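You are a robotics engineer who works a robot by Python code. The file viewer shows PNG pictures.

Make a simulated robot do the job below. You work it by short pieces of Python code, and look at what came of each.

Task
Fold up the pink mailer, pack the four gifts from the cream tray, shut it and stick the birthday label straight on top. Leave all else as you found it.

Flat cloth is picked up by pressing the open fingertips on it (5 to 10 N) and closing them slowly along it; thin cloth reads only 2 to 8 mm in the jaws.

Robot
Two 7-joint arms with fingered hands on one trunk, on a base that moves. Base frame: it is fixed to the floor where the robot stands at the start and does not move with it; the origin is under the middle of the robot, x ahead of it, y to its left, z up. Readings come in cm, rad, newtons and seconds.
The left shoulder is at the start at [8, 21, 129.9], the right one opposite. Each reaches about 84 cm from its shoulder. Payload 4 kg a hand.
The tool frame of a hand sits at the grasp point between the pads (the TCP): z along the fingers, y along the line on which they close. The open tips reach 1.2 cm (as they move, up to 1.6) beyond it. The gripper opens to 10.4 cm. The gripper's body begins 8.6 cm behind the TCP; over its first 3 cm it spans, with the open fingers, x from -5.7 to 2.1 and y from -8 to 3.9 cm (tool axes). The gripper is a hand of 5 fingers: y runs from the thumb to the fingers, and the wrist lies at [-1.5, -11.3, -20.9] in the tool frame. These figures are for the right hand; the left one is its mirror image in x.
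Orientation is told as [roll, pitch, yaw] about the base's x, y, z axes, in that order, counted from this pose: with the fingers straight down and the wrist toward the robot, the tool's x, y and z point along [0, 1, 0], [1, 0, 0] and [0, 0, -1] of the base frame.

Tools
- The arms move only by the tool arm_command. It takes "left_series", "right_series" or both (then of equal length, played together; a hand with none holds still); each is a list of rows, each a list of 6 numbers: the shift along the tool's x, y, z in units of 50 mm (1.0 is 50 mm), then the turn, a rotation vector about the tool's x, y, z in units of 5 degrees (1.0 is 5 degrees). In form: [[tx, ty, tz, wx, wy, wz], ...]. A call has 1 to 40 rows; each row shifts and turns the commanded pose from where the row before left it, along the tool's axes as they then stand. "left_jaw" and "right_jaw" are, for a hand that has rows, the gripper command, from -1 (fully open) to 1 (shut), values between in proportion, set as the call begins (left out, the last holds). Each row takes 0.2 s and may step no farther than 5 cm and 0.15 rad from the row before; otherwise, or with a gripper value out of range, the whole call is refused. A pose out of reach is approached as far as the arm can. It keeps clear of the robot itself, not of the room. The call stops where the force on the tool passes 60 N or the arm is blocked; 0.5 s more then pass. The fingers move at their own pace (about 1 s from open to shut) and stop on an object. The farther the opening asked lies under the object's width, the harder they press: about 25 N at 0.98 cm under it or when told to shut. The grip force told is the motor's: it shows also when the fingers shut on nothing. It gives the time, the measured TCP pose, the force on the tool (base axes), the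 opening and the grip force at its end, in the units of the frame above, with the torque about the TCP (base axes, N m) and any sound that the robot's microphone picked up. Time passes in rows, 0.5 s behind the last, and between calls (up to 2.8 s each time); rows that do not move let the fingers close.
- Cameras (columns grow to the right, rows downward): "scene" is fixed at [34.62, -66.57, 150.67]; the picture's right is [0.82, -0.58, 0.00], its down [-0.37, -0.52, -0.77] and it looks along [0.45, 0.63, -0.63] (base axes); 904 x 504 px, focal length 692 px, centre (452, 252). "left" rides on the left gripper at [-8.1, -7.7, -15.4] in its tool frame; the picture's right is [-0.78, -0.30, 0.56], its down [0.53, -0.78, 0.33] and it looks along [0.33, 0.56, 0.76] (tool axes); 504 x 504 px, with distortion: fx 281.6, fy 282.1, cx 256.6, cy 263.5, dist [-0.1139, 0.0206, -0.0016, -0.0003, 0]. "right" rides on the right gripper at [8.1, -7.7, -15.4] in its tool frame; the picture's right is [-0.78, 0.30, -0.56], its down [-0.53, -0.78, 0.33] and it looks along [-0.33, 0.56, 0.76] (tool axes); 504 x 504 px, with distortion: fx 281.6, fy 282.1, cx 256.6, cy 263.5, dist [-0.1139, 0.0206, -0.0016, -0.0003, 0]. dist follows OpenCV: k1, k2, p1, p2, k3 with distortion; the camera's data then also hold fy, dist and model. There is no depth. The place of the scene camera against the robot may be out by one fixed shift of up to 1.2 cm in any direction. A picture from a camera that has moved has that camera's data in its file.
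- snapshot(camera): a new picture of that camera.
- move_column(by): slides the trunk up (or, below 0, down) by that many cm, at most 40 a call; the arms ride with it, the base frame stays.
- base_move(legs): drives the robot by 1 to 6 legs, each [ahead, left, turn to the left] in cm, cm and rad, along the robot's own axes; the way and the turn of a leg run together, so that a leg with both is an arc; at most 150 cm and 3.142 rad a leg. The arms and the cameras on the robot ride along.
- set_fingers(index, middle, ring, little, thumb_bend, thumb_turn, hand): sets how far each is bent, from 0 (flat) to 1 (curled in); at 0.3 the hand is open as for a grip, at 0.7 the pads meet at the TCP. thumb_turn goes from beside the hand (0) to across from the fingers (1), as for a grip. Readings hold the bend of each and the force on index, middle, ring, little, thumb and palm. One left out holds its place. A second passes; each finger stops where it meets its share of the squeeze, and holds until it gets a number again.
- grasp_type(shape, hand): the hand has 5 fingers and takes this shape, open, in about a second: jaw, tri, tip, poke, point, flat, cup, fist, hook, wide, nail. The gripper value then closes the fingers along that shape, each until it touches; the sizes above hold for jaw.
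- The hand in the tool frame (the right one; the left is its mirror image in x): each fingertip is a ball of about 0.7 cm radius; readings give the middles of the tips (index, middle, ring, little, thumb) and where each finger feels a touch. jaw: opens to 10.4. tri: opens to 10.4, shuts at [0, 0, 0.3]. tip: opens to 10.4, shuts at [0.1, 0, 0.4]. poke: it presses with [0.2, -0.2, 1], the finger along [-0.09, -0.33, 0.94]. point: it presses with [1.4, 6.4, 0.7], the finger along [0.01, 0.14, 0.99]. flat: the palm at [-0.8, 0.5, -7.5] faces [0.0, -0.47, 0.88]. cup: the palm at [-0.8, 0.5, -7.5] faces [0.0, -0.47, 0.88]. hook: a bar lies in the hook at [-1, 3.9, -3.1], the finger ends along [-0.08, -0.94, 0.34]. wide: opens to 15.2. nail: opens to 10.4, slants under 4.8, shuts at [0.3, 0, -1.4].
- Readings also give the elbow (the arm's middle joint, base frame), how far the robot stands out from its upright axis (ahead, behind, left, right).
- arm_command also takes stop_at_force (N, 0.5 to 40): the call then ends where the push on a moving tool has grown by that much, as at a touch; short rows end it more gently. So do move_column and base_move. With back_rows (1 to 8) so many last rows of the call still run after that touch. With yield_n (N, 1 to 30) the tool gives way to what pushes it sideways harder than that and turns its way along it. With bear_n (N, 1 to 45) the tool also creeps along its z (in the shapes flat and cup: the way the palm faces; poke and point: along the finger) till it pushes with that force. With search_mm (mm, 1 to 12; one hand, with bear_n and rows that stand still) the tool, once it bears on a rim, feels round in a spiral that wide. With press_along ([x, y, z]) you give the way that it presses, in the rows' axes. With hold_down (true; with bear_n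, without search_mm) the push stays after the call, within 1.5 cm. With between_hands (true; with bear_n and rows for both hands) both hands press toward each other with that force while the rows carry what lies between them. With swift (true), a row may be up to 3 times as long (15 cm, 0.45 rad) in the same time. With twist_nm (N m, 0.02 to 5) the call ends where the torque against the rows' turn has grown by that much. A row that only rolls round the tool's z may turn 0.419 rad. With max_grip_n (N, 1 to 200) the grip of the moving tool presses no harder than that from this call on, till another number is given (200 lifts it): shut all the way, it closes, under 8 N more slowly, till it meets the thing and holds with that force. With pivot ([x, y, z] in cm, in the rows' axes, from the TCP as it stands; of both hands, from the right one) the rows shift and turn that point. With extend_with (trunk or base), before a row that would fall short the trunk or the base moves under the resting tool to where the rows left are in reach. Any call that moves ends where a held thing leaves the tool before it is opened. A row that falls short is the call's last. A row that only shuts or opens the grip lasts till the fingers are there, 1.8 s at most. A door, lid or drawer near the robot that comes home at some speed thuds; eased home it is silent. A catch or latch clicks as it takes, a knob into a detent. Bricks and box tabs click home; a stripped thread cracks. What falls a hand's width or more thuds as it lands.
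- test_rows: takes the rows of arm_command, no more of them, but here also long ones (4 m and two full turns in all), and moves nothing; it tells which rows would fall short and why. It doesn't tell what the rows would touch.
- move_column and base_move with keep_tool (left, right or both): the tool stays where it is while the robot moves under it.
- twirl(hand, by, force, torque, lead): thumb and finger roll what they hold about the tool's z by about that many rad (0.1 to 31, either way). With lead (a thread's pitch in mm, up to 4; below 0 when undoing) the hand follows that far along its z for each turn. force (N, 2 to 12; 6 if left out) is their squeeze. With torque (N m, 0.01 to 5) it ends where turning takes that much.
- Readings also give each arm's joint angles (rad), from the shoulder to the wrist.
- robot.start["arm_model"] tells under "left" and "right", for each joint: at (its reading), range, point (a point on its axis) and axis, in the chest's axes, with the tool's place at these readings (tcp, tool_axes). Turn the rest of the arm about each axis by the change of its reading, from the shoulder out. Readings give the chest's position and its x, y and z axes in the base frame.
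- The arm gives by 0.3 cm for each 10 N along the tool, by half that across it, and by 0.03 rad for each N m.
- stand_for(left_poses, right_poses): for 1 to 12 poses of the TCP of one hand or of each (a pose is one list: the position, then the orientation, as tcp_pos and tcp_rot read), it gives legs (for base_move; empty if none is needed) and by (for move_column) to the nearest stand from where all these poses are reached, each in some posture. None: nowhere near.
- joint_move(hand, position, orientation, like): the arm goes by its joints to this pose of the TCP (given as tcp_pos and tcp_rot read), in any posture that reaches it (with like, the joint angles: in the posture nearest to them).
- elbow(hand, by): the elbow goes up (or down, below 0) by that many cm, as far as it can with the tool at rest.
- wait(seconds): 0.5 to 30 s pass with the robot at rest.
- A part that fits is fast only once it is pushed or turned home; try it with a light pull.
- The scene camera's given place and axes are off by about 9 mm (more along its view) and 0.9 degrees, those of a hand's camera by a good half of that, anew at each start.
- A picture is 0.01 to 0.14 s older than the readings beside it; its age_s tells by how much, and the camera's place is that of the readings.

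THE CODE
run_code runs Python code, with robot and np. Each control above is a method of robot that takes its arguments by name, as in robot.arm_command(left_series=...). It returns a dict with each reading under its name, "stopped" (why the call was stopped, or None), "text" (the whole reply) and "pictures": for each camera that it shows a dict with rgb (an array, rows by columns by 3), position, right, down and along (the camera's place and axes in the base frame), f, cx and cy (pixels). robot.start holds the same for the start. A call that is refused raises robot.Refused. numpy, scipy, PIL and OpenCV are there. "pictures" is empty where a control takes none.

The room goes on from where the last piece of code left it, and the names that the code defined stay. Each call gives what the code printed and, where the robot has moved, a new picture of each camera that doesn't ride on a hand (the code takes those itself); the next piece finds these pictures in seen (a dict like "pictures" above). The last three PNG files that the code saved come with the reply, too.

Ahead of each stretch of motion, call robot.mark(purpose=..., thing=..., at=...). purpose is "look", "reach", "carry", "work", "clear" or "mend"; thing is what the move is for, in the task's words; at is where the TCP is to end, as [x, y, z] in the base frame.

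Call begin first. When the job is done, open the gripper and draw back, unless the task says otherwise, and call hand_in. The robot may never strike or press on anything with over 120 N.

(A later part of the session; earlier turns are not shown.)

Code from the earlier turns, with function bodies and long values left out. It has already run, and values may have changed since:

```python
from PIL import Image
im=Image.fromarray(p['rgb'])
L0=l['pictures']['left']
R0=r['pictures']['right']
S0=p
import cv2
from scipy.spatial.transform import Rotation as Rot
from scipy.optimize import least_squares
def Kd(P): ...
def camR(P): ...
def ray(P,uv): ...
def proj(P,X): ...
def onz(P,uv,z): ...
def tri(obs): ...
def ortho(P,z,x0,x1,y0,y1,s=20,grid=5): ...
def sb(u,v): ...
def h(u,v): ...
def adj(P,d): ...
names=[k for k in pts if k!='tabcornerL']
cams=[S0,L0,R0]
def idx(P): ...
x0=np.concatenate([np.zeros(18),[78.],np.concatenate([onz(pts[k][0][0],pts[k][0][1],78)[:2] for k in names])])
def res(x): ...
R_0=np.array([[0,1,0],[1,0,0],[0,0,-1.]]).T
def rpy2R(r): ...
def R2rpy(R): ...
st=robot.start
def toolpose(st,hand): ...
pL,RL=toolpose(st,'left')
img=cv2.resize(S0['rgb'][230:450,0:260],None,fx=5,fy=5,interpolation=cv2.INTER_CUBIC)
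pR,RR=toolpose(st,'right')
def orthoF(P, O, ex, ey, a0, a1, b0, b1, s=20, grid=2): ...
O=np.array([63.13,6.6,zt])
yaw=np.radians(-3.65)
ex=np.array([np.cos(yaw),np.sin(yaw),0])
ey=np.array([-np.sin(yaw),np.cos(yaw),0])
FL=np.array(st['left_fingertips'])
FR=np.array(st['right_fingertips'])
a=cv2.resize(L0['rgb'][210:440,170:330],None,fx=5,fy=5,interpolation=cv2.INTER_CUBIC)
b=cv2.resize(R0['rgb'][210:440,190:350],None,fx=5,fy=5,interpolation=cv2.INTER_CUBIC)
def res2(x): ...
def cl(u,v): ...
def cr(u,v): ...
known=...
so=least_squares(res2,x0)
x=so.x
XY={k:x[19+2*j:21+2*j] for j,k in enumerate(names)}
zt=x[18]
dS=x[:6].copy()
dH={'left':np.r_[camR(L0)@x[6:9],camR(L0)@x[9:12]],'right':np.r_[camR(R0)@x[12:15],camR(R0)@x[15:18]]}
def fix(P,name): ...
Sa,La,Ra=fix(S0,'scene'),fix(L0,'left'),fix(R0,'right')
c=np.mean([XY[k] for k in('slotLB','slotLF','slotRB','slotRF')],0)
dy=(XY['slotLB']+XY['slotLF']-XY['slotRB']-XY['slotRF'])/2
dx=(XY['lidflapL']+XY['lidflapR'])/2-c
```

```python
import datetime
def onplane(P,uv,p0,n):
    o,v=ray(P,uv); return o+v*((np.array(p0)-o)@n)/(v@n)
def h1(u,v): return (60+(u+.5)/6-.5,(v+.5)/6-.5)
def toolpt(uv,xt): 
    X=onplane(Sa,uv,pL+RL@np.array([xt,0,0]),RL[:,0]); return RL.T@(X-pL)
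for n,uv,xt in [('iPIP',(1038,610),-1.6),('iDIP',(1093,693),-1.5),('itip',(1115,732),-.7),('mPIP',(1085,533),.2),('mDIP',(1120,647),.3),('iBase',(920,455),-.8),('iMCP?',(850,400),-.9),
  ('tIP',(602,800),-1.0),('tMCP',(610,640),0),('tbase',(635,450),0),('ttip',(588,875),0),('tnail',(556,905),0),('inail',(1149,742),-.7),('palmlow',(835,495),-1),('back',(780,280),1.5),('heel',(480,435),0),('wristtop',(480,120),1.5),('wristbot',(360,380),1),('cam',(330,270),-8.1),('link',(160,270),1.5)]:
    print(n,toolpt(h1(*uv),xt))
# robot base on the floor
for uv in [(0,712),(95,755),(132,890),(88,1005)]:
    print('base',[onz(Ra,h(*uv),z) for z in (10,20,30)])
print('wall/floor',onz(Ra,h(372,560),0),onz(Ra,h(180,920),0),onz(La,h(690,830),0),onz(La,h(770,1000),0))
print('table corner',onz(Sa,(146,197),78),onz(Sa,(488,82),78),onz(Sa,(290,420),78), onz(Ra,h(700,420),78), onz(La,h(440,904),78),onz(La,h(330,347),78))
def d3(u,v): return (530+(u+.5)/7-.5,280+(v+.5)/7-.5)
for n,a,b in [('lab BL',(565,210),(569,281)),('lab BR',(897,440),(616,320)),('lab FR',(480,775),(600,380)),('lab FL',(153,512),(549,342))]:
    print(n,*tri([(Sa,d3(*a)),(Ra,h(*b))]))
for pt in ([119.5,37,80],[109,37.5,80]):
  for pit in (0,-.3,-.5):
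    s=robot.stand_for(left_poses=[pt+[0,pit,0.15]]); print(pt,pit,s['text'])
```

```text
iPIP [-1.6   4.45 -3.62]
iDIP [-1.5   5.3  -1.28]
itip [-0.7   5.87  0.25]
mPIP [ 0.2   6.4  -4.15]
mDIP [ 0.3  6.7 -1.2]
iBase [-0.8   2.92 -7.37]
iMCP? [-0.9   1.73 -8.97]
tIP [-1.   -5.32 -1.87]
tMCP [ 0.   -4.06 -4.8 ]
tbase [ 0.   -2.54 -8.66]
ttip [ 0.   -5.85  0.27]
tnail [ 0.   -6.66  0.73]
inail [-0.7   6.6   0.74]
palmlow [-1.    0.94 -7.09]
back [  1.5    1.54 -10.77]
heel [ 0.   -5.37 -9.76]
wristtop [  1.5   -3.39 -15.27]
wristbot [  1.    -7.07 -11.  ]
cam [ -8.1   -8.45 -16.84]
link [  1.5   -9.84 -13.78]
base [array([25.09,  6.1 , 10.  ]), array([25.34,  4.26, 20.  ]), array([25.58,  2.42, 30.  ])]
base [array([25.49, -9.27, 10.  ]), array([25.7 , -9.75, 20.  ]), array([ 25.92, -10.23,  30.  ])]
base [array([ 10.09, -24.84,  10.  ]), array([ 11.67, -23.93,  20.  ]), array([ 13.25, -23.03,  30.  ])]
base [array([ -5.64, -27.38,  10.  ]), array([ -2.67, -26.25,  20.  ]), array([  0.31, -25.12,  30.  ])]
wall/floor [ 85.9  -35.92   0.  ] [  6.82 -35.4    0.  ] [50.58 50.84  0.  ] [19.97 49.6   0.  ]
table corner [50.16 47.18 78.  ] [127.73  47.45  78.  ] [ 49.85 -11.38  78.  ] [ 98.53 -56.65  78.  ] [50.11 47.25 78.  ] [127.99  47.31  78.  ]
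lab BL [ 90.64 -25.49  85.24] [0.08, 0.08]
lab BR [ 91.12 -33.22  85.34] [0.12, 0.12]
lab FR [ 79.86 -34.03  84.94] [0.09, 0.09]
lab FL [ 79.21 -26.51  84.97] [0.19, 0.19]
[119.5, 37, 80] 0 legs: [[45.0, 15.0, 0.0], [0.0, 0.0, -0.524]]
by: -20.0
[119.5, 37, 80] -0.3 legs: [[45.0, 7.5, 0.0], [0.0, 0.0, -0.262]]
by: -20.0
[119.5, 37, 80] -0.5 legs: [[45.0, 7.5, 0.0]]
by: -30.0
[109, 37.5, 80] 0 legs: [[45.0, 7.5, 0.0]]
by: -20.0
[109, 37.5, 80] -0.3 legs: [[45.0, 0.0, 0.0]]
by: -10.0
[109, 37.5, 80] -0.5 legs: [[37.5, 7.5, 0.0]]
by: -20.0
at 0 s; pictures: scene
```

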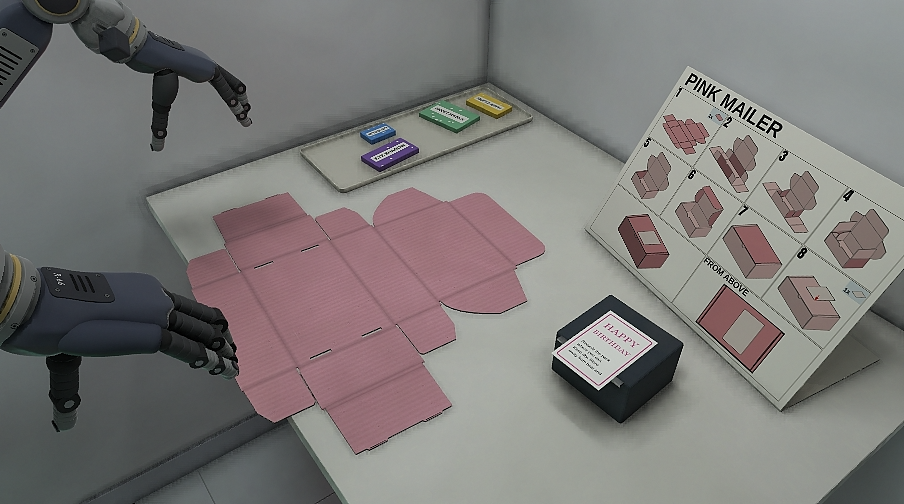

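```python
lib = r'''
import numpy as np, cv2
from PIL import Image
from scipy.spatial.transform import Rotation as Rot, Slerp
from scipy.optimize import least_squares
D=np.pi/180
def rx(a): return Rot.from_rotvec([a*D,0,0]).as_matrix()
def ry(a): return Rot.from_rotvec([0,a*D,0]).as_matrix()
def rz(a): return Rot.from_rotvec([0,0,a*D]).as_matrix()
def ori(yaw=0,pitch=0,roll=0): return rz(yaw)@ry(pitch)@rx(roll)@R_0
A=np.array
AM=robot.start['arm_model']
def rod(a,t):
    K=A([[0,-a[2],a[1]],[a[2],0,-a[0]],[-a[1],a[0],0]]); return np.eye(3)+np.sin(t)*K+(1-np.cos(t))*K@K
def fk(hand,q,full=False):
    m=AM[hand]; R=np.eye(3); t=np.zeros(3); P=[];AX=[]
    for i in range(7):
        a=A(m['axis'][i]); a=a/np.linalg.norm(a); p=A(m['point'][i])
        P.append(R@p+t); AX.append(R@a)
        Ri=rod(a,q[i]-m['at'][i]); t=R@(p-Ri@p)+t; R=R@Ri
    p=R@A(m['tcp'])+t; Rt=R@A(m['tool_axes']).T
    return (p,Rt,A(P),A(AX)) if full else (p,Rt)
def ik(hand,p,R,q0,chest,head=0,iters=60):
    Rc=rz(head); p=Rc.T@(A(p)-chest); R=Rc.T@R
    q=A(q0,float).copy(); rg=A(AM[hand]['range'])
    for it in range(iters):
        pc,Rt,P,AX=fk(hand,q,True)
        e=np.r_[p-pc,20*Rot.from_matrix(R@Rt.T).as_rotvec()]
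        if np.linalg.norm(e)<.03: break
        J=np.vstack([np.cross(AX,pc-P).T,20*AX.T])
        mid=(q-rg.mean(1))/((rg[:,1]-rg[:,0])/2); W=np.diag(1/(1+30*np.abs(mid)**8))
        dq=W@J.T@np.linalg.solve(J@W@J.T+1.0*np.eye(6),e)
        dq*=min(1,.25/np.abs(dq).max()); q=np.clip(q+dq,rg[:,0]+.02,rg[:,1]-.02)
    return q,np.linalg.norm(e),Rc@P[3]+chest,Rc@P[5]+chest
# ---------- box ----------
def mir(poly,su=1,sv=1): return [(su*a,sv*b) for a,b in poly]
EAR=[(7.65,11.15),(7.65,17.8),(8,18.1),(13.3,18.1),(14.55,15.7),(14.9,11.15)]
DUST=[(15.3,10.4),(15.9,12.3),(18,14.9),(21.4,17.25),(26.5,17.25),(28.8,10.4)]
PAN={'base':(None,None,None,[(-7.4,-11.5),(7.4,-11.5),(7.4,11.5),(-7.4,11.5)]),
'front':('base',(-7.4,0),(0,1),[(-7.4,-11.15),(-15.15,-11.15),(-15.15,11.15),(-7.4,11.15)]),
'back':('base',(7.4,0),(0,-1),[(7.4,-11.15),(15.15,-11.15),(15.15,11.15),(7.4,11.15)]),
'lid':('back',(15.15,0),(0,-1),[(15.15,-10.4),(29.55,-10.4),(29.55,10.4),(15.15,10.4)]),
'tuck':('lid',(29.55,0),(0,-1),[(29.55,-9.95),(34.6,-9.95),(36.05,-9.35),(36.65,-7.95),(36.65,7.95),(36.05,9.35),(34.6,9.95),(29.55,9.95)])}
for n,s in(('L',1),('R',-1)):
    PAN['eF'+n]=('front',(0,11.15*s),(s,0),mir(EAR,-1,s)); PAN['eB'+n]=('back',(0,11.15*s),(s,0),mir(EAR,1,s))
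    PAN['d'+n]=('lid',(0,10.4*s),(s,0),mir(DUST,1,s))
    PAN['o'+n]=('base',(0,11.5*s),(s,0),mir([(-7.5,11.5),(-7.5,19.3),(7.5,19.3),(7.5,11.5)],1,s))
    PAN['s'+n]=('o'+n,(0,19.3*s),(s,0),mir([(-7.1,19.3),(-7.1,19.9),(7.1,19.9),(7.1,19.3)],1,s))
    PAN['i'+n]=('s'+n,(0,19.9*s),(s,0),mir([(-7.1,19.9),(-6.8,27.5),(6.8,27.5),(7.1,19.9)],1,s))
def boxT(B):
    R0=rz(B['yaw'])@ry(B.get('pitch',0))@rx(B.get('roll',0)); T={'base':(R0,A([B['x'],B['y'],B['z']]))}
    for k,(par,p,ax,poly) in PAN.items():
        if par is None: continue
        Rp,tp=T[par]; p=A([p[0],p[1],0.]); Ri=rod(A([ax[0],ax[1],0.]),B.get(k,0)*D)
        T[k]=(Rp@Ri,tp+Rp@(p-Ri@p))
    return T
def boxpt(B,k,u,v,n=0):
    R,t=boxT(B)[k]; return R@A([u,v,n])+t
def boxpolys(B):
    T=boxT(B); return {k:A([T[k][0]@A([a,b,0.])+T[k][1] for a,b in PAN[k][3]]) for k in PAN}
def W(B,u,v,w=0): return rz(B['yaw'])@A([u,v,w])+A([B['x'],B['y'],B['z']])
def toB(B,X): return (A(X)-A([B['x'],B['y'],B['z']]))@rz(B['yaw'])
def view(P,B=None,crop=None,s=2,pts=(),caps=None):
    H,Wd=P['rgb'].shape[:2]; x0,y0,x1,y1=crop or (0,0,Wd,H)
    img=cv2.resize(P['rgb'][y0:y1,x0:x1],None,fx=s,fy=s,interpolation=cv2.INTER_CUBIC)
    def px(X): return (proj(P,X)-[x0,y0]+.5)*s-.5
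    def ok(X):
        c=(np.atleast_2d(X)-P['position'])@camR(P).T; return (c[:,2]>1)&(np.hypot(c[:,0],c[:,1])<1.7*c[:,2])
    if B:
        for k,po in boxpolys(B).items():
            for i in range(len(po)):
                X=np.linspace(po[i],po[(i+1)%len(po)],8); u=px(X); g=ok(X)
                for j in range(7):
                    if g[j] and g[j+1]: cv2.line(img,tuple(np.round(u[j]).astype(int).tolist()),tuple(np.round(u[j+1]).astype(int).tolist()),(0,255,255),1,cv2.LINE_AA)
    for X in pts:
        if ok(X)[0]: cv2.circle(img,tuple(np.round(px(X)[0]).astype(int).tolist()),3,(255,255,0),-1)
    for n,a,b,r in (caps or []):
        for X in (a,b):
            if ok(X)[0]: cv2.circle(img,tuple(np.round(px(X)[0]).astype(int).tolist()),int(r*P['f']*s/((X-P['position'])@P['along'])),(0,255,0),1)
    return img
def save(img,n): Image.fromarray(img).save(n)
def snap(n): return fix(robot.snapshot(camera=n)['pictures'][n],n)
# ---------- hand (right; left mirrored) ----------
JAW=A([[0.6,5.9,0.3],[-1.1,5.9,0.4],[-2.8,6,0],[-4.3,5.7,-1.9],[0,-6,0.2]])
SHUT=A([[0.6,0.7,0.4],[-1.1,0.7,0.4],[-2.7,0.8,0],[-4.2,1,-1.2],[0,-0.8,0.3]])
FLAT=A([[1.3,10.0,-2.6],[-1,10.6,-2.0],[-3,10.0,-2.6],[-5.2,8.3,-3.6],[4.2,3,-6]])
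MCP=A([[1.0,2.1,-7.7],[-0.9,2.7,-7.5],[-2.8,2.2,-7.7],[-4.6,1.3,-8.0],[0.3,-2.3,-9.3]])
FLEN=A([9.3,9.8,9.4,8.2,10.6])
def handcaps(hand,p,R,tips):
    m=A([-1,1,1]) if hand=='left' else A([1,1,1]); C=[]
    for i,nm in enumerate(['idx','mid','ring','lit','thumb']):
        a=MCP[i]; t=A(tips[i]); d=t-a; L=np.linalg.norm(d); e=d/L
        n=np.cross(e,[1,0,0]) if i<4 else np.cross([1,0,0],e); n/=np.linalg.norm(n)
        bow=np.sqrt(max(FLEN[i]**2-L*L,0))/2*.85
        k1=a+d*.47+n*bow; k2=a+d*.82+n*bow*.65
        r=(.95,.85,.72) if i<4 else (1.35,1.0,.78)
        C+=[(nm+'1',a,k1,r[0]),(nm+'2',k1,k2,r[1]),(nm+'3',k2,t,r[2])]
    for x in(.7,-1.7,-4.2): C.append(('palm',A([x,1.5,-8.4]),A([x*.7-.5,-4.3,-11.6]),1.6))
    C+=[('wrist',A([-1.5,-5.8,-13.6]),A([-1.5,-11.3,-20.9]),4.2),('cam',A([8.1,-8.2,-16.4]),A([5,-8.2,-16.8]),2.4)]
    return [(n,p+R@(a*m),p+R@(b*m),r) for n,a,b,r in C]
def tipsR(st,hand): return A(st[hand+'_fingertips'])*(A([-1,1,1]) if hand=='left' else 1)
def M(hand,v): return A(v,float)*(A([-1,1,1]) if hand=='left' else 1)
def capspts(C,n=7):
    P=np.concatenate([np.linspace(a,b,n) for _,a,b,r in C]); r=np.repeat([c[3] for c in C],n); nm=np.repeat([c[0] for c in C],n); return P,r,nm
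def polydist(P,R,t,poly):
    Q=(P-t)@R; po=A(poly,float); a=po; b=np.roll(po,-1,0); e=b-a
    w=Q[:,None,:2]-a[None]; s=np.clip((w*e).sum(2)/(e*e).sum(1),0,1); dd=np.linalg.norm(w-s[...,None]*e,axis=2).min(1)
    cr=e[None,:,0]*w[...,1]-e[None,:,1]*w[...,0]; ins=(cr>=0).all(1)|(cr<=0).all(1)
    return np.hypot(np.where(ins,0,dd),Q[:,2])
def clear(C,B,lim=1.0,skip=()):
    P,r,nm=capspts(C); T=boxT(B); out=[]
    for k in PAN:
        if k in skip: continue
        d=polydist(P,*T[k],PAN[k][3])-r-.08; i=d.argmin()
        if d[i]<lim: out.append((k,str(nm[i]),round(float(d[i]),2)))
    dz=np.maximum(P[:,2]-ZT,0); dx=np.maximum(50.1-P[:,0],0); d=np.hypot(dz,dx)-r; i=d.argmin()
    if d[i]<lim: out.append(('table',str(nm[i]),round(float(d[i]),2)))
    d=48.5-P[:,1]-r; i=d.argmin()
    if d[i]<2: out.append(('WALL',str(nm[i]),round(float(d[i]),2)))
    return out
def hh(C1,C2):
    P,r,n=capspts(C1);Q,s,m=capspts(C2); d=np.linalg.norm(P[:,None]-Q[None],axis=2)-r[:,None]-s[None]; i,j=np.unravel_index(d.argmin(),d.shape); return round(float(d[i,j]),1),str(n[i]),str(m[j])
def at(hand,X,R,pt): return (A(X,float)-R@M(hand,pt),R)
# ---------- rows ----------
def lerp(a,b,s): return (a[0]+(b[0]-a[0])*s, Rot.from_rotvec(Rot.from_matrix(b[1]@a[1].T).as_rotvec()*s).as_matrix()@a[1])
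def pdist(a,b): return np.linalg.norm(b[0]-a[0]),Rot.from_matrix(b[1]@a[1].T).magnitude()
def dense(poses,step=3.,ang=.12):
    out=[poses[0]]
    for a,b in zip(poses[:-1],poses[1:]):
        d,r=pdist(a,b); n=max(1,int(np.ceil(max(d/step,r/ang)-1e-6))); out+=[lerp(a,b,(i+1)/n) for i in range(n)]
    return out
def smooth(poses,step=3.,ang=.12,n=None,cut=3):
    # rounded corners, eased ends
    d=dense(poses,step/4,ang/4)
    for _ in range(cut*4):
        d=[d[0]]+[lerp(d[i],lerp(d[i-1],d[i+1],.5),.5) for i in range(1,len(d)-1)]+[d[-1]]
    c=np.r_[0,np.cumsum([max(pdist(a,b)[0]/step,pdist(a,b)[1]/ang) for a,b in zip(d[:-1],d[1:])])]
    n=n or int(np.ceil(c[-1]))+2
    w=np.ones(n); 
    if n>3: w[0]=.5; w[-1]=.35; w[-2]=.75
    s=np.cumsum(w)/w.sum()*c[-1]; out=[d[0]]
    for x in s:
        i=min(np.searchsorted(c,x-1e-9),len(c)-1); i=max(i,1); out.append(lerp(d[i-1],d[i],(x-c[i-1])/max(c[i]-c[i-1],1e-9)))
    return out
def rows(poses):
    return [[round(float(v),5) for v in np.r_[a[1].T@(b[0]-a[0])/5,Rot.from_matrix(a[1].T@b[1]).as_rotvec()/(5*D)]] for a,b in zip(poses[:-1],poses[1:])]
def cur(hand): return toolpose(st,hand)
def rep(s,hands=('left','right')):
    print('t',s.get('time_s'),'stopped:',s['stopped'])
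    for hd in hands:
        print(' ',hd,'p',s[hd+'_tcp_pos'],'rpy',np.round(A(s[hd+'_tcp_rot'])/D,1),'F',s[hd+'_ft_force'],'w',s[hd+'_gripper_width'],'ff',s[hd+'_finger forces'],'elb',s[hd+'_elbow'],'q',np.round(s[hd+'_joint angles'],2))
    known=('left_','right_','time_s','trunk travel','robot x','stands out','chest ')
    for ln in s['text'].split('\n'):
        if ln.strip() and (not ln.startswith(known) or 'touch' in ln or 'mean' in ln): print('  >',ln)
LOG=[]
def do(fn,hands=('left','right'),**k):
    global st
    s=getattr(robot,fn)(**k); st=s; LOG.append((fn,k,{a:b for a,b in s.items() if a!='pictures'})); rep(s,hands); return s
def mkrows(L=None,R=None):
    k={}
    if L is not None: k['left_series']=rows(L)
    if R is not None: k['right_series']=rows(R)
    if L is not None and R is not None:
        n=max(len(k['left_series']),len(k['right_series']))
        for s in k.values(): s+=[[0]*6]*(n-len(s))
    return k
def test(L=None,R=None): print('TEST:',robot.test_rows(**mkrows(L,R))['text'])
def go(L=None,R=None,still=0,**kw):
    k=mkrows(L,R)
    for s in k.values(): s+=[[0]*6]*still
    s=do('arm_command',hands=[hd for hd,p in(('left',L),('right',R)) if p is not None],**k,**kw)
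    for hd,p in(('left',L),('right',R)):
        if p is not None: d,r=pdist(p[-1],cur(hd)); print('  err',hd,np.round(cur(hd)[0]-p[-1][0],2),round(r/D,1))
    return s
def jaw(w): return float(np.clip(1-2*w/10.4,-1,1))
def jawtips(w): 
    s=1-w/10.4; T=JAW+(SHUT-JAW)*s; T[:,2]+=4*s*(1-s)*.35; return T
def mark(p,t,X): robot.mark(purpose=p,thing=t,at=[round(float(v),1) for v in X])
def ikpath(hand,poses,chest=None,q=None,head=0,every=1):
    q=A(st[hand+'_joint angles']) if q is None else q; chest=A(st['chest position']) if chest is None else A(chest)
    for i,(p,R) in enumerate(poses):
        q,e,el,wr=ik(hand,p,R,q,chest,head)
        if i%every==0 or i==len(poses)-1 or e>.3: print(i,'e',round(e,2),'q',np.round(q,2),'elb',np.round(el),'wr',np.round(wr))
    return q
'''
open('lib.txt','w').write(lib); exec(lib)
ZT=77.95
B=dict(x=62.67,y=6.72,z=78.05,yaw=-3.64)
save(view(Sa,B,(140,170,560,470),4),'o1.png')
save(view(Sa,None,(60,0,300,180),5,caps=handcaps('left',pL,RL,JAW)),'o2.png')
print(fk('left',st['left_joint angles'])[0]+st['chest position'])
```

```text
[ 55.29  18.97 103.18]
at 0 s; pictures: o1.png, o2.png
```

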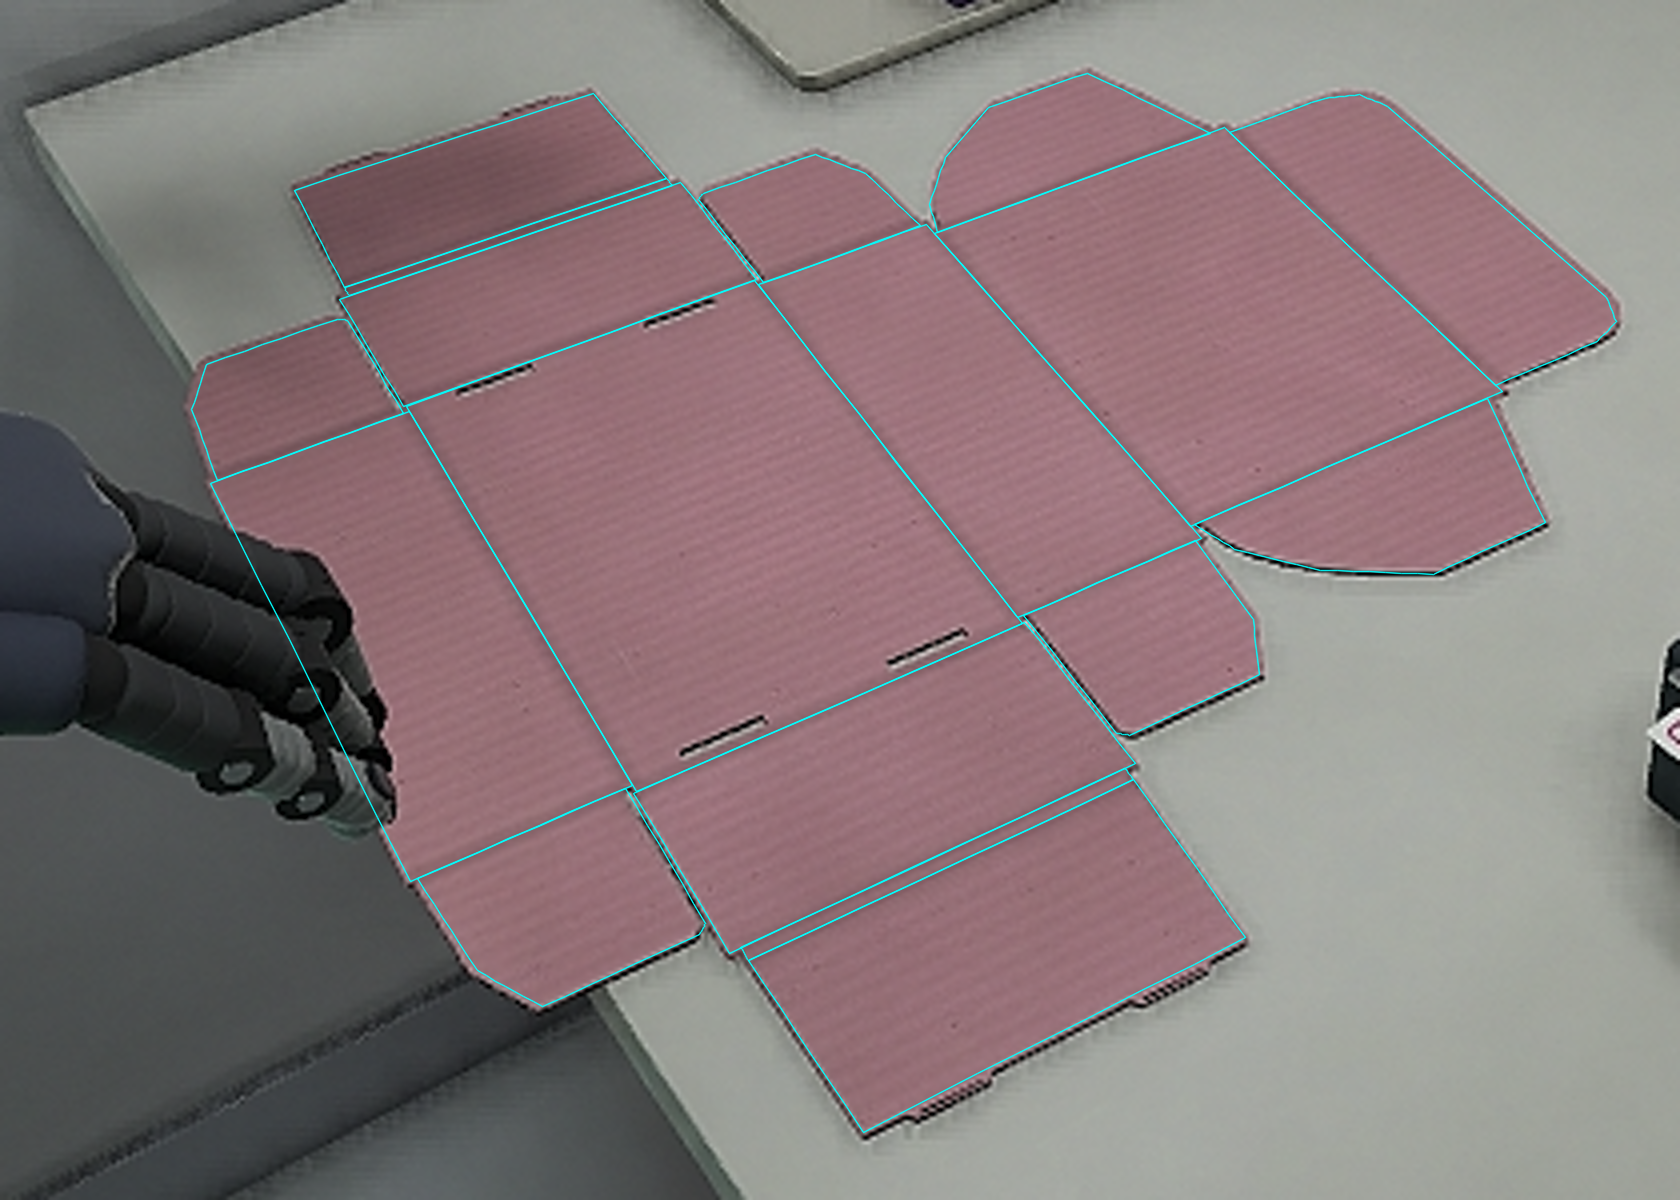

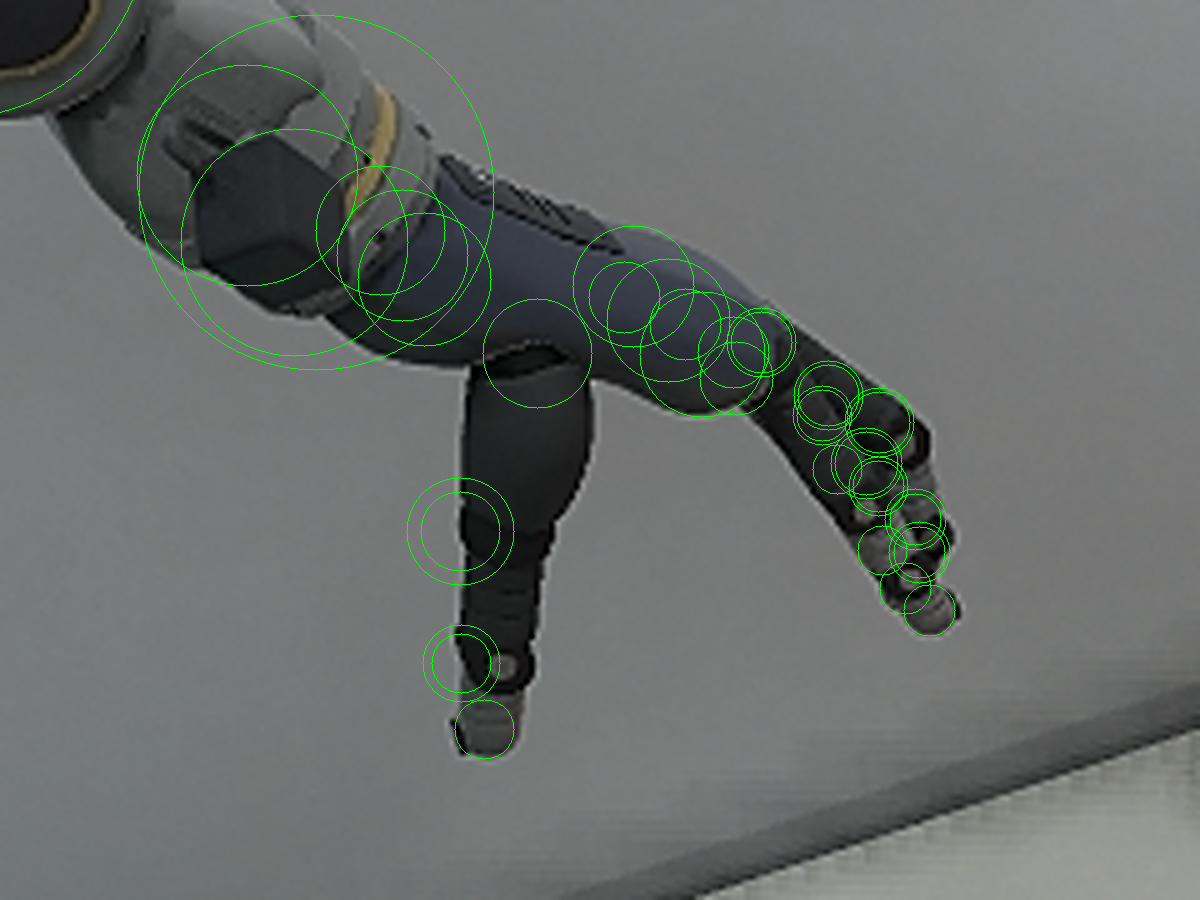

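```python
FLEN[4]=10.35
TH=JAW[4]; 
def Lfold(B,th,yaw,pitch,v=5,r=7.0,n=None):
    R=ori(B['yaw']+yaw,pitch); b=dict(B,front=th)
    # offset so that the thumb just touches the wall's outer face
    lo,hi=.5,4
    for _ in range(14):
        n=(lo+hi)/2; pose=at('left',boxpt(b,'front',-7.4-r,v,-n),R,TH)
        C=[c for c in handcaps('left',*pose,JAW) if c[0].startswith('thumb')]
        P,rr,_n=capspts(C,15); d=(polydist(P,*boxT(b)['front'],PAN['front'][3])-rr-.08).min()
        if d<0: lo=n
        else: hi=n
    return pose,n
for ch in ([18,3,118],[15,3,115],[20,3,115]):
    print('chest',ch)
    seq=[Lfold(B,th,y,p)[0] for th,y,p in[(0,-35,-58),(30,-25,-42),(60,-12,-25),(90,0,-10),(115,0,0)]]
    ikpath('left',seq,ch)
    seq=[at('right',W(B,2,-3,.8),ori(75,15),FLAT[1]),at('right',W(B,14,-8,.9),ori(88,-10),FLAT[1]),at('right',W(B,8,-8,6),ori(92,-10),FLAT[1])]
    ikpath('right',seq,ch)
```

```text
chest [18, 3, 118]
0 e 0.0 q [ 0.13 -0.63  0.06  1.7   2.08 -1.02 -2.23] elb [ 7. 21. 95.] wr [33. 27. 82.]
1 e 0.01 q [-0.42 -0.75  0.08  2.08  1.85 -0.16 -1.82] elb [ 6. 33. 97.] wr [34. 23. 92.]
2 e 0.02 q [-1.56 -0.67  0.67  2.24  2.68  0.96 -2.12] elb [24. 44. 95.] wr [ 38.  18. 100.]
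3 e 0.68 q [-1.64 -0.04  1.17  2.12  2.84  1.34 -2.76] elb [24. 26. 88.] wr [ 46.  14. 105.]
4 e 1.17 q [-0.9   0.25  0.61  1.92  2.84  1.48 -2.98] elb [28. 19. 89.] wr [ 52.  14. 106.]
0 e 0.0 q [-0.    0.36 -0.2   1.61  0.42 -1.77 -0.98] elb [ 35. -18.  89.] wr [ 61. -12. 103.]
1 e 0.0 q [ 0.16  0.83  0.07  0.58  0.75 -1.58 -1.79] elb [ 46. -21.  96.] wr [ 76. -27.  94.]
2 e 0.01 q [ 0.22  0.67 -0.06  1.02  0.86 -1.8  -1.62] elb [ 42. -22.  93.] wr [ 72. -27.  99.]
chest [15, 3, 115]
0 e 0.0 q [ 0.02 -0.58  0.09  1.79  2.05 -0.9  -2.11] elb [ 5. 23. 91.] wr [33. 27. 82.]
1 e 0.02 q [-1.17 -0.79  0.45  2.15  2.03  0.3  -1.67] elb [13. 45. 95.] wr [34. 23. 92.]
2 e 0.76 q [-1.85 -0.73  0.98  2.25  2.84  1.07 -2.12] elb [27. 45. 93.] wr [ 38.  18. 100.]
3 e 0.16 q [-1.03  0.19  0.69  2.07  2.84  1.41 -2.98] elb [24. 20. 85.] wr [ 46.  14. 105.]
4 e 1.83 q [-0.62  0.37  0.34  1.86  2.84  1.57 -2.98] elb [30. 18. 86.] wr [ 52.  14. 106.]
0 e 0.0 q [ 0.    0.5  -0.21  1.54  0.46 -1.82 -0.96] elb [ 35. -18.  88.] wr [ 61. -12. 103.]
1 e 0.02 q [ 0.13  0.98  0.15  0.42  0.68 -1.57 -1.8 ] elb [ 46. -21.  97.] wr [ 76. -27.  94.]
2 e 0.01 q [ 0.16  0.8   0.04  0.91  0.8  -1.83 -1.62] elb [ 43. -21.  93.] wr [ 72. -27.  99.]
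chest [20, 3, 115]
0 e 0.0 q [ 0.12 -0.74  0.08  1.84  2.07 -1.02 -2.2 ] elb [ 6. 21. 94.] wr [33. 27. 82.]
1 e 0.02 q [-0.46 -0.85  0.07  2.21  1.79 -0.09 -1.76] elb [ 6. 35. 97.] wr [34. 23. 92.]
2 e 0.02 q [-1.55 -0.67  0.63  2.36  2.68  1.07 -2.16] elb [26. 44. 93.] wr [ 38.  18. 100.]
3 e 0.03 q [-1.74 -0.    1.25  2.23  2.83  1.46 -2.8 ] elb [26. 25. 85.] wr [ 46.  14. 105.]
4 e 0.82 q [-0.86  0.26  0.52  2.03  2.84  1.61 -2.98] elb [31. 19. 86.] wr [ 52.  14. 106.]
0 e 0.0 q [ 0.03  0.36 -0.24  1.74  0.45 -1.87 -0.92] elb [ 36. -19.  86.] wr [ 61. -12. 103.]
1 e 0.01 q [ 0.14  0.75  0.1   0.83  0.74 -1.71 -1.69] elb [ 47. -20.  92.] wr [ 76. -27.  94.]
2 e 0.0 q [ 0.25  0.63 -0.09  1.19  0.91 -1.88 -1.52] elb [ 43. -22.  90.] wr [ 72. -27.  99.]
at 0 s; pictures: none, as the robot has not moved
```

```python
mark('reach','pink mailer',[55.5,18.9,84])
do('move_column',by=-19)
do('grasp_type',shape='flat',hand='right',hands=['right'])
print(st['right_fingertips'],st['right_bend'],st['chest position'])
FLAT=tipsR(st,'right')
```

```text
t 2.9 stopped: None
  left p [55.39, 19.01, 84.13] rpy [-0.1  0.2  0.1] F [-0.1, 0.6, 0.2] w 10.4 ff [0.0, 0.0, 0.0, 0.0, 0.0, 0.1] elb [22.01, 21.01, 84.4] q [-0.    0.55 -0.02  1.71 -0.   -1.62  0.02]
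  right p [35.87, -23.06, 87.7] rpy [-0.1 -0.1 -0.1] F [0.0, -0.3, 0.6] w 10.34 ff [0.1, 0.0, 0.0, 0.1, 0.1, 0.0] elb [12.41, -22.07, 81.26] q [ 0.27  0.22 -0.06  2.44  0.15 -2.01 -0.1 ]
t 3.8 stopped: None
  right p [35.9, -23.07, 87.65] rpy [-0.1  0.1 -0.1] F [0.2, 1.2, -1.2] w 0.0 ff [0.0, 0.0, 0.0, 0.1, 0.0, 0.0] elb [12.41, -22.07, 81.26] q [ 0.27  0.21 -0.06  2.44  0.15 -2.01 -0.1 ]
[[1.06, 9.37, -2.26], [-1.13, 10.27, -1.56], [-3.34, 9.52, -2.18], [-5.27, 7.18, -3.22], [4.89, 5.07, -4.44]] [0.0, 0.03, 0.03, 0.05, 0.32, 0.08] [0.23, -0.01, 111.04]
at 4 s; pictures: scene
```

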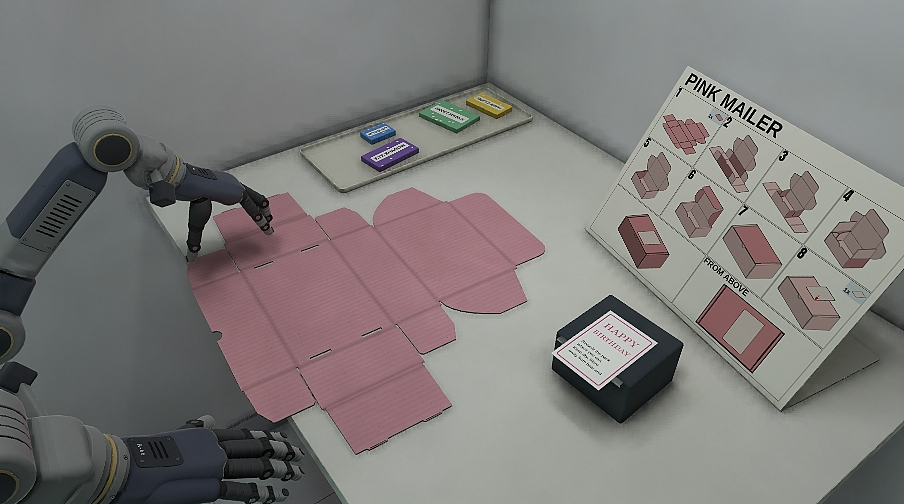

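```python
FLEN[:4]=[9.3,9.7,9.3,7.9]
Rh=at('right',W(B,2.5,-4,2.3),ori(62,15),FLAT[1])
pathR=smooth([cur('right'),at('right',W(B,-6,-12,8),ori(30,8),FLAT[1]),Rh],step=3,ang=.11)
spec=[(-4,-15,-52),(0,-15,-52),(15,-14,-46),(30,-12,-40),(45,-10,-33),(60,-7,-26),(75,-4,-19),(90,0,-12),(105,0,-6),(115,0,-2)]
fold=[]
for th,y,p_ in spec:
    po,n=Lfold(B,th,y,p_,v=3.0,r=6.8); fold.append(po)
    CL=handcaps('left',*po,JAW); CR=handcaps('right',*Rh,FLAT)
    print(th,round(n,2),np.round(po[0]+po[1]@TH,1),clear(CL,dict(B,front=th),1.0),clear(CR,dict(B,front=th),1.4),hh(CL,CR))
t0=fold[0][0]+fold[0][1]@TH
pathL=smooth([cur('left'),at('left',[44,13,83],ori(-10,-22),TH),at('left',[43.5,11.5,77],ori(-18,-48),TH),at('left',t0+[-2.5,.3,-.5],fold[0][1],TH),fold[0]],step=3,ang=.11,n=len(pathR)-1,cut=1)
print(len(pathR),max(pdist(a,b)[1] for a,b in zip(pathL[:-1],pathL[1:])))
for a,b in zip(pathL,pathR):
    CL=handcaps('left',*a,JAW); CR=handcaps('right',*b,FLAT); print(clear(CL,B,1.2),clear(CR,B,1.2),hh(CL,CR))
test(L=pathL+dense(fold)[1:],R=pathR)
ikpath('left',pathL+fold,every=3); ikpath('right',pathR,every=4)
```

```text
-4 3.08 [48.9 10.6 74.5] [('front', 'thumb2', 0.01), ('table', 'thumb3', 0.4)] [] (4.9, 'idx3', 'thumb3')
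0 2.69 [48.7 10.6 75.4] [('front', 'thumb2', 0.03), ('table', 'thumb3', 0.63)] [] (4.9, 'idx3', 'thumb3')
15 2.07 [48.4 10.6 77.8] [('front', 'thumb2', 0.04), ('table', 'thumb3', 0.93)] [] (4.9, 'idx3', 'thumb3')
30 1.64 [48.8 10.6 80. ] [('front', 'thumb2', -0.0)] [] (5.2, 'idx3', 'thumb3')
45 1.27 [49.8 10.5 82. ] [('front', 'thumb2', 0.0)] [] (5.9, 'idx3', 'thumb3')
60 1.05 [51.2 10.5 83.4] [('front', 'thumb3', 0.01)] [] (5.9, 'idx3', 'idx1')
75 0.9 [52.9 10.4 84.4] [('front', 'thumb3', -0.0)] [] (5.7, 'cam', 'cam')
90 0.86 [54.6 10.2 84.8] [('front', 'thumb3', -0.0)] [] (3.4, 'cam', 'cam')
105 0.86 [56.4 10.1 84.8] [('front', 'thumb3', -0.0)] [('front', 'thumb2', -0.28), ('eFR', 'thumb1', 1.08)] (3.3, 'cam', 'cam')
115 0.86 [57.6 10.1 84.6] [('front', 'thumb3', -0.0)] [('front', 'thumb2', -0.55), ('eFR', 'thumb1', 1.13)] (4.0, 'cam', 'cam')
14 0.09529823558292506
[] [] (27.8, 'cam', 'thumb3')
[] [] (25.5, 'cam', 'cam')
[] [] (20.9, 'cam', 'cam')
[] [] (16.7, 'cam', 'cam')
[] [] (13.1, 'cam', 'cam')
[] [] (10.8, 'cam', 'cam')
[] [] (10.8, 'cam', 'cam')
[] [] (10.3, 'idx2', 'thumb3')
[] [] (8.7, 'idx2', 'thumb3')
[] [] (7.6, 'idx3', 'thumb3')
[] [] (6.9, 'idx3', 'thumb3')
[] [] (6.2, 'idx3', 'thumb3')
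[('front', 'thumb2', 1.13)] [] (5.3, 'idx3', 'thumb3')
[('front', 'thumb2', 0.29), ('table', 'thumb3', 0.4)] [] (4.9, 'idx3', 'thumb3')
TEST: every row is in reach
left fingertips at the last pose, as now bent (base frame): [[69.1, 8.6, 85.0], [69.3, 10.3, 84.9], [69.5, 12.0, 85.3], [69.2, 13.5, 87.2], [57.5, 9.9, 84.6]]
right fingertips at the last pose, as now bent (base frame): [[62.6, 3.1, 81.3], [64.9, 2.7, 80.5], [66.5, 1.1, 81.2], [67.4, -1.6, 82.9], [57.6, 1.7, 84.6]]
0 e 0.0 q [-0.    0.56 -0.01  1.69 -0.   -1.61  0.02] elb [22. 21. 85.] wr [ 44.  21. 105.]
3 e 0.0 q [-0.05  0.31 -0.05  1.96  0.02 -1.41  0.02] elb [15. 21. 82.] wr [ 37.  18. 103.]
6 e 0.0 q [-0.09 -0.02 -0.08  2.12  0.04 -0.97 -0.03] elb [ 5. 21. 81.] wr [30. 17. 98.]
9 e 0.0 q [-0.18 -0.3   0.03  2.03  0.41 -0.36 -0.4 ] elb [-3. 23. 83.] wr [26. 19. 90.]
12 e 0.01 q [-1.03 -0.3   0.69  1.75  0.86  0.05 -0.67] elb [ 2. 29. 83.] wr [30. 19. 83.]
15 e 0.02 q [-1.01 -0.27  0.7   1.76  0.85 -0.01 -0.68] elb [ 2. 28. 83.] wr [30. 18. 84.]
18 e 0.02 q [-0.39  0.12  0.21  1.94  0.06 -0.84 -0.08] elb [ 9. 20. 81.] wr [35. 16. 97.]
21 e 0.01 q [-0.38  0.6   0.21  1.61 -0.19 -1.34  0.05] elb [22. 15. 85.] wr [ 45.  12. 104.]
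23 e 0.0 q [-0.34  0.79  0.22  1.32 -0.2  -1.42  0.02] elb [27. 14. 89.] wr [ 52.  12. 106.]
0 e 0.17 q [ 0.47  0.22 -0.28  2.43  0.18 -1.99 -0.05] elb [ 12. -24.  81.] wr [ 25. -25. 109.]
4 e 0.01 q [ 0.32  0.43 -0.45  2.14  0.27 -1.95  0.02] elb [ 18. -25.  83.] wr [ 33. -19. 108.]
8 e 0.0 q [ 0.05  0.66 -0.33  1.67  0.39 -1.82 -0.22] elb [ 25. -23.  86.] wr [ 44. -14. 107.]
12 e 0.0 q [-0.08  0.93 -0.21  1.05  0.45 -1.67 -0.7 ] elb [ 31. -20.  92.] wr [ 57. -12. 105.]
13 e 0.0 q [-0.09  0.96 -0.2   0.98  0.45 -1.65 -0.75] elb [ 31. -19.  92.] wr [ 58. -12. 105.]
at 4 s; pictures: scene
```

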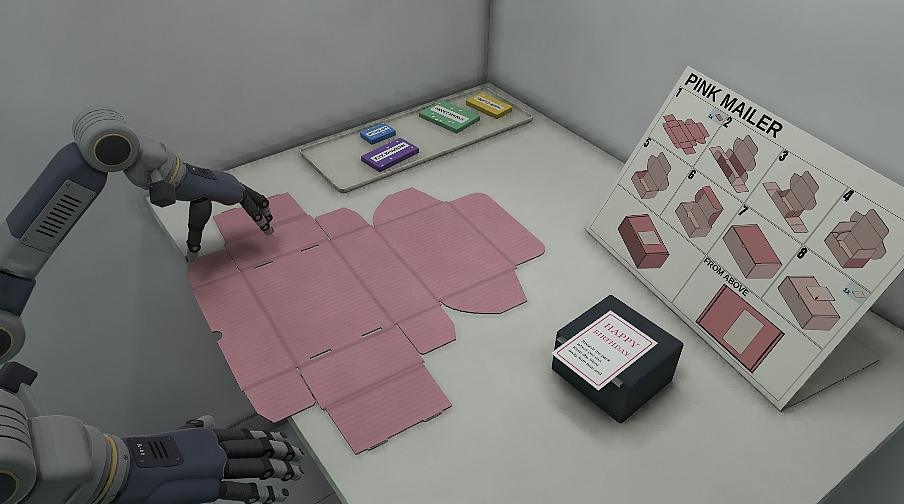

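```python
LT=jawtips(7.5)
def Lfold(B,th,yaw,pitch,v=5,r=7.0,T=None):
    T=LT if T is None else T
    R=ori(B['yaw']+yaw,pitch); b=dict(B,front=th); lo,hi=.5,4
    for _ in range(14):
        n=(lo+hi)/2; pose=at('left',boxpt(b,'front',-7.4-r,v,-n),R,T[4])
        C=[c for c in handcaps('left',*pose,T) if c[0].startswith('thumb')]
        P,rr,_n=capspts(C,15); d=(polydist(P,*boxT(b)['front'],PAN['front'][3])-rr-.08).min()
        if d<0: lo=n
        else: hi=n
    return pose,n
Rh=at('right',W(B,5,-5,2.3),ori(68,15),FLAT[1])
pathR=smooth([cur('right'),at('right',W(B,-4,-13,8),ori(32,8),FLAT[1]),Rh],step=3,ang=.11)
f0,n=Lfold(B,-5,-9,-45,v=3,r=7.1); t0=f0[0]+f0[1]@LT[4]; print(n,t0)
pathL=smooth([cur('left'),at('left',[44.5,13,83],ori(-8,-20),LT[4]),at('left',[44,11.3,77.5],ori(-12,-42),LT[4]),at('left',t0+[-2.3,.2,-.3],f0[1],LT[4]),f0],step=3,ang=.11,n=len(pathR)-1,cut=1)
for a,b in zip(pathL,pathR):
    CL=handcaps('left',*a,LT); CR=handcaps('right',*b,FLAT); print(clear(CL,B,1.2),clear(CR,B,1.2),hh(CL,CR))
print(clear(CR,dict(B,front=118),2))
mark('reach','front wall of the pink mailer',pathL[-1][0])
go(L=pathL,R=pathR,left_jaw=jaw(7.5))
print(st['left_fingertips'],st['right_fingertips'])
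Lc=snap('left');Rc=snap('right')
pl,Rl=cur('left');pr,Rr=cur('right')
save(np.hstack([view(Lc,B),view(Rc,B)]),'o1.png')
```

```text
2.134002685546875 [48.6  10.62 75.31]
[] [] (27.8, 'cam', 'thumb3')
[] [] (25.7, 'cam', 'cam')
[] [] (21.5, 'cam', 'cam')
[] [] (17.7, 'cam', 'cam')
[] [] (14.4, 'cam', 'cam')
[] [] (12.0, 'cam', 'cam')
[] [] (11.3, 'cam', 'cam')
[] [] (12.4, 'cam', 'cam')
[] [] (11.5, 'idx2', 'thumb3')
[] [] (10.9, 'idx2', 'thumb3')
[] [] (10.8, 'idx2', 'thumb3')
[] [] (10.7, 'idx3', 'thumb3')
[] [] (10.3, 'idx3', 'thumb3')
[('front', 'thumb2', 1.01)] [] (9.6, 'idx3', 'thumb3')
[('front', 'thumb2', 0.41), ('table', 'thumb3', 0.72)] [] (9.3, 'idx3', 'thumb3')
[('base', 'mid3', 1.5), ('front', 'thumb3', 0.89), ('eFR', 'thumb2', 1.81), ('table', 'mid3', 1.68)]
t 7.8 stopped: None
  left p [51.27, 9.8, 78.95] rpy [ -0.2 -45.  -12.8] F [-0.2, 0.1, 0.0] w 7.65 ff [0.0, 0.0, 0.0, 0.0, 0.0, 0.0] elb [0.03, 22.63, 82.27] q [-0.22 -0.21  0.    1.83  0.05 -0.19 -0.05]
  right p [62.47, -7.85, 81.64] rpy [ 0.1 14.7 67.8] F [-1.1, 0.5, 0.1] w 9.61 ff [0.0, 0.0, 0.0, 0.0, 0.0, 0.0] elb [33.64, -20.66, 95.66] q [-0.04  1.09 -0.27  0.76  0.56 -1.59 -0.91]
  > left joints allow a turn about the tool's z of: [0.0, 0.0]
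  > right joints allow a turn about the tool's z of: [2.443, -0.349]
  err left [-0.12 -0.2   0.07] 0.3
  err right [ 0.04 -0.11  0.14] 0.4
[[-0.64, 4.51, 0.37], [1.14, 4.49, 0.42], [2.69, 4.54, 0.0], [4.36, 4.71, -1.38], [0.05, -4.42, 0.33]] [[1.17, 9.68, -2.38], [-1.08, 10.64, -2.04], [-3.29, 9.83, -2.4], [-5.41, 7.45, -3.38], [4.05, 5.69, -4.71]]
at 8 s; pictures: scene
```

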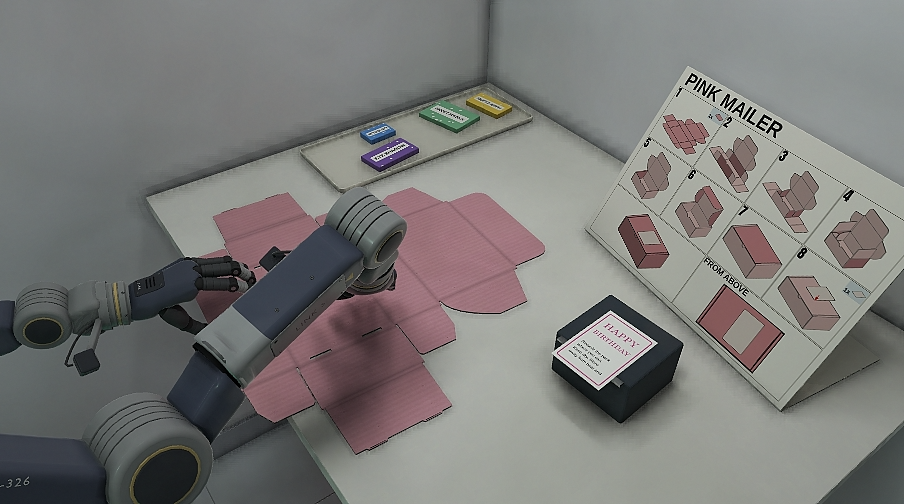

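```python
FLAT=tipsR(st,'right'); LT=tipsR(st,'left')
save(view(Lc,B),'o1.png'); save(view(Rc,B),'o2.png')
print(st['text'])
```

```text
time_s: 7.8
left_tcp_pos: [51.27, 9.8, 78.95]
left_tcp_rot: [-0.003, -0.785, -0.223]
left_ft_force: [-0.2, 0.1, 0.0]
left_wrist_torque: [0.0, 0.01, 0.03]
left_gripper_width: 7.65
left_finger_force: 0.2
left_shape: jaw
left_bend: [0.41, 0.41, 0.41, 0.41, 0.4, 0.99]
left_finger forces: [0.0, 0.0, 0.0, 0.0, 0.0, 0.0]
left_fingertips: [[-0.64, 4.51, 0.37], [1.14, 4.49, 0.42], [2.69, 4.54, 0.0], [4.36, 4.71, -1.38], [0.05, -4.42, 0.33]]
left_joint angles: [-0.216, -0.206, 0.0, 1.833, 0.047, -0.192, -0.047]
left_elbow: [0.03, 22.63, 82.27]
right_tcp_pos: [62.47, -7.85, 81.64]
right_tcp_rot: [0.002, 0.257, 1.183]
right_ft_force: [-1.1, 0.5, 0.1]
right_wrist_torque: [0.01, 0.03, -0.03]
right_gripper_width: 9.61
right_finger_force: 0.1
right_shape: flat
right_bend: [0.01, 0.0, 0.0, 0.01, 0.7, 0.0]
right_finger forces: [0.0, 0.0, 0.0, 0.0, 0.0, 0.0]
right_fingertips: [[1.17, 9.68, -2.38], [-1.08, 10.64, -2.04], [-3.29, 9.83, -2.4], [-5.41, 7.45, -3.38], [4.05, 5.69, -4.71]]
right_joint angles: [-0.038, 1.089, -0.269, 0.757, 0.56, -1.59, -0.913]
right_elbow: [33.64, -20.66, 95.66]
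left joints allow a turn about the tool's z of: [0.0, 0.0]
right joints allow a turn about the tool's z of: [2.443, -0.349]
trunk travel left (down, up): [-48.4, 35.6]
robot x, y, heading: [-0.27, 0.17, 0.001]
stands out: [71.4, 27.0, 28.7, 27.7]
chest position: [0.18, -0.03, 111.12]
chest axes: [[1.0, 0.0, -0.0025], [0.0, 1.0, -0.0001], [0.0025, 0.0001, 1.0]]
at 8 s; pictures: o1.png, o2.png
```

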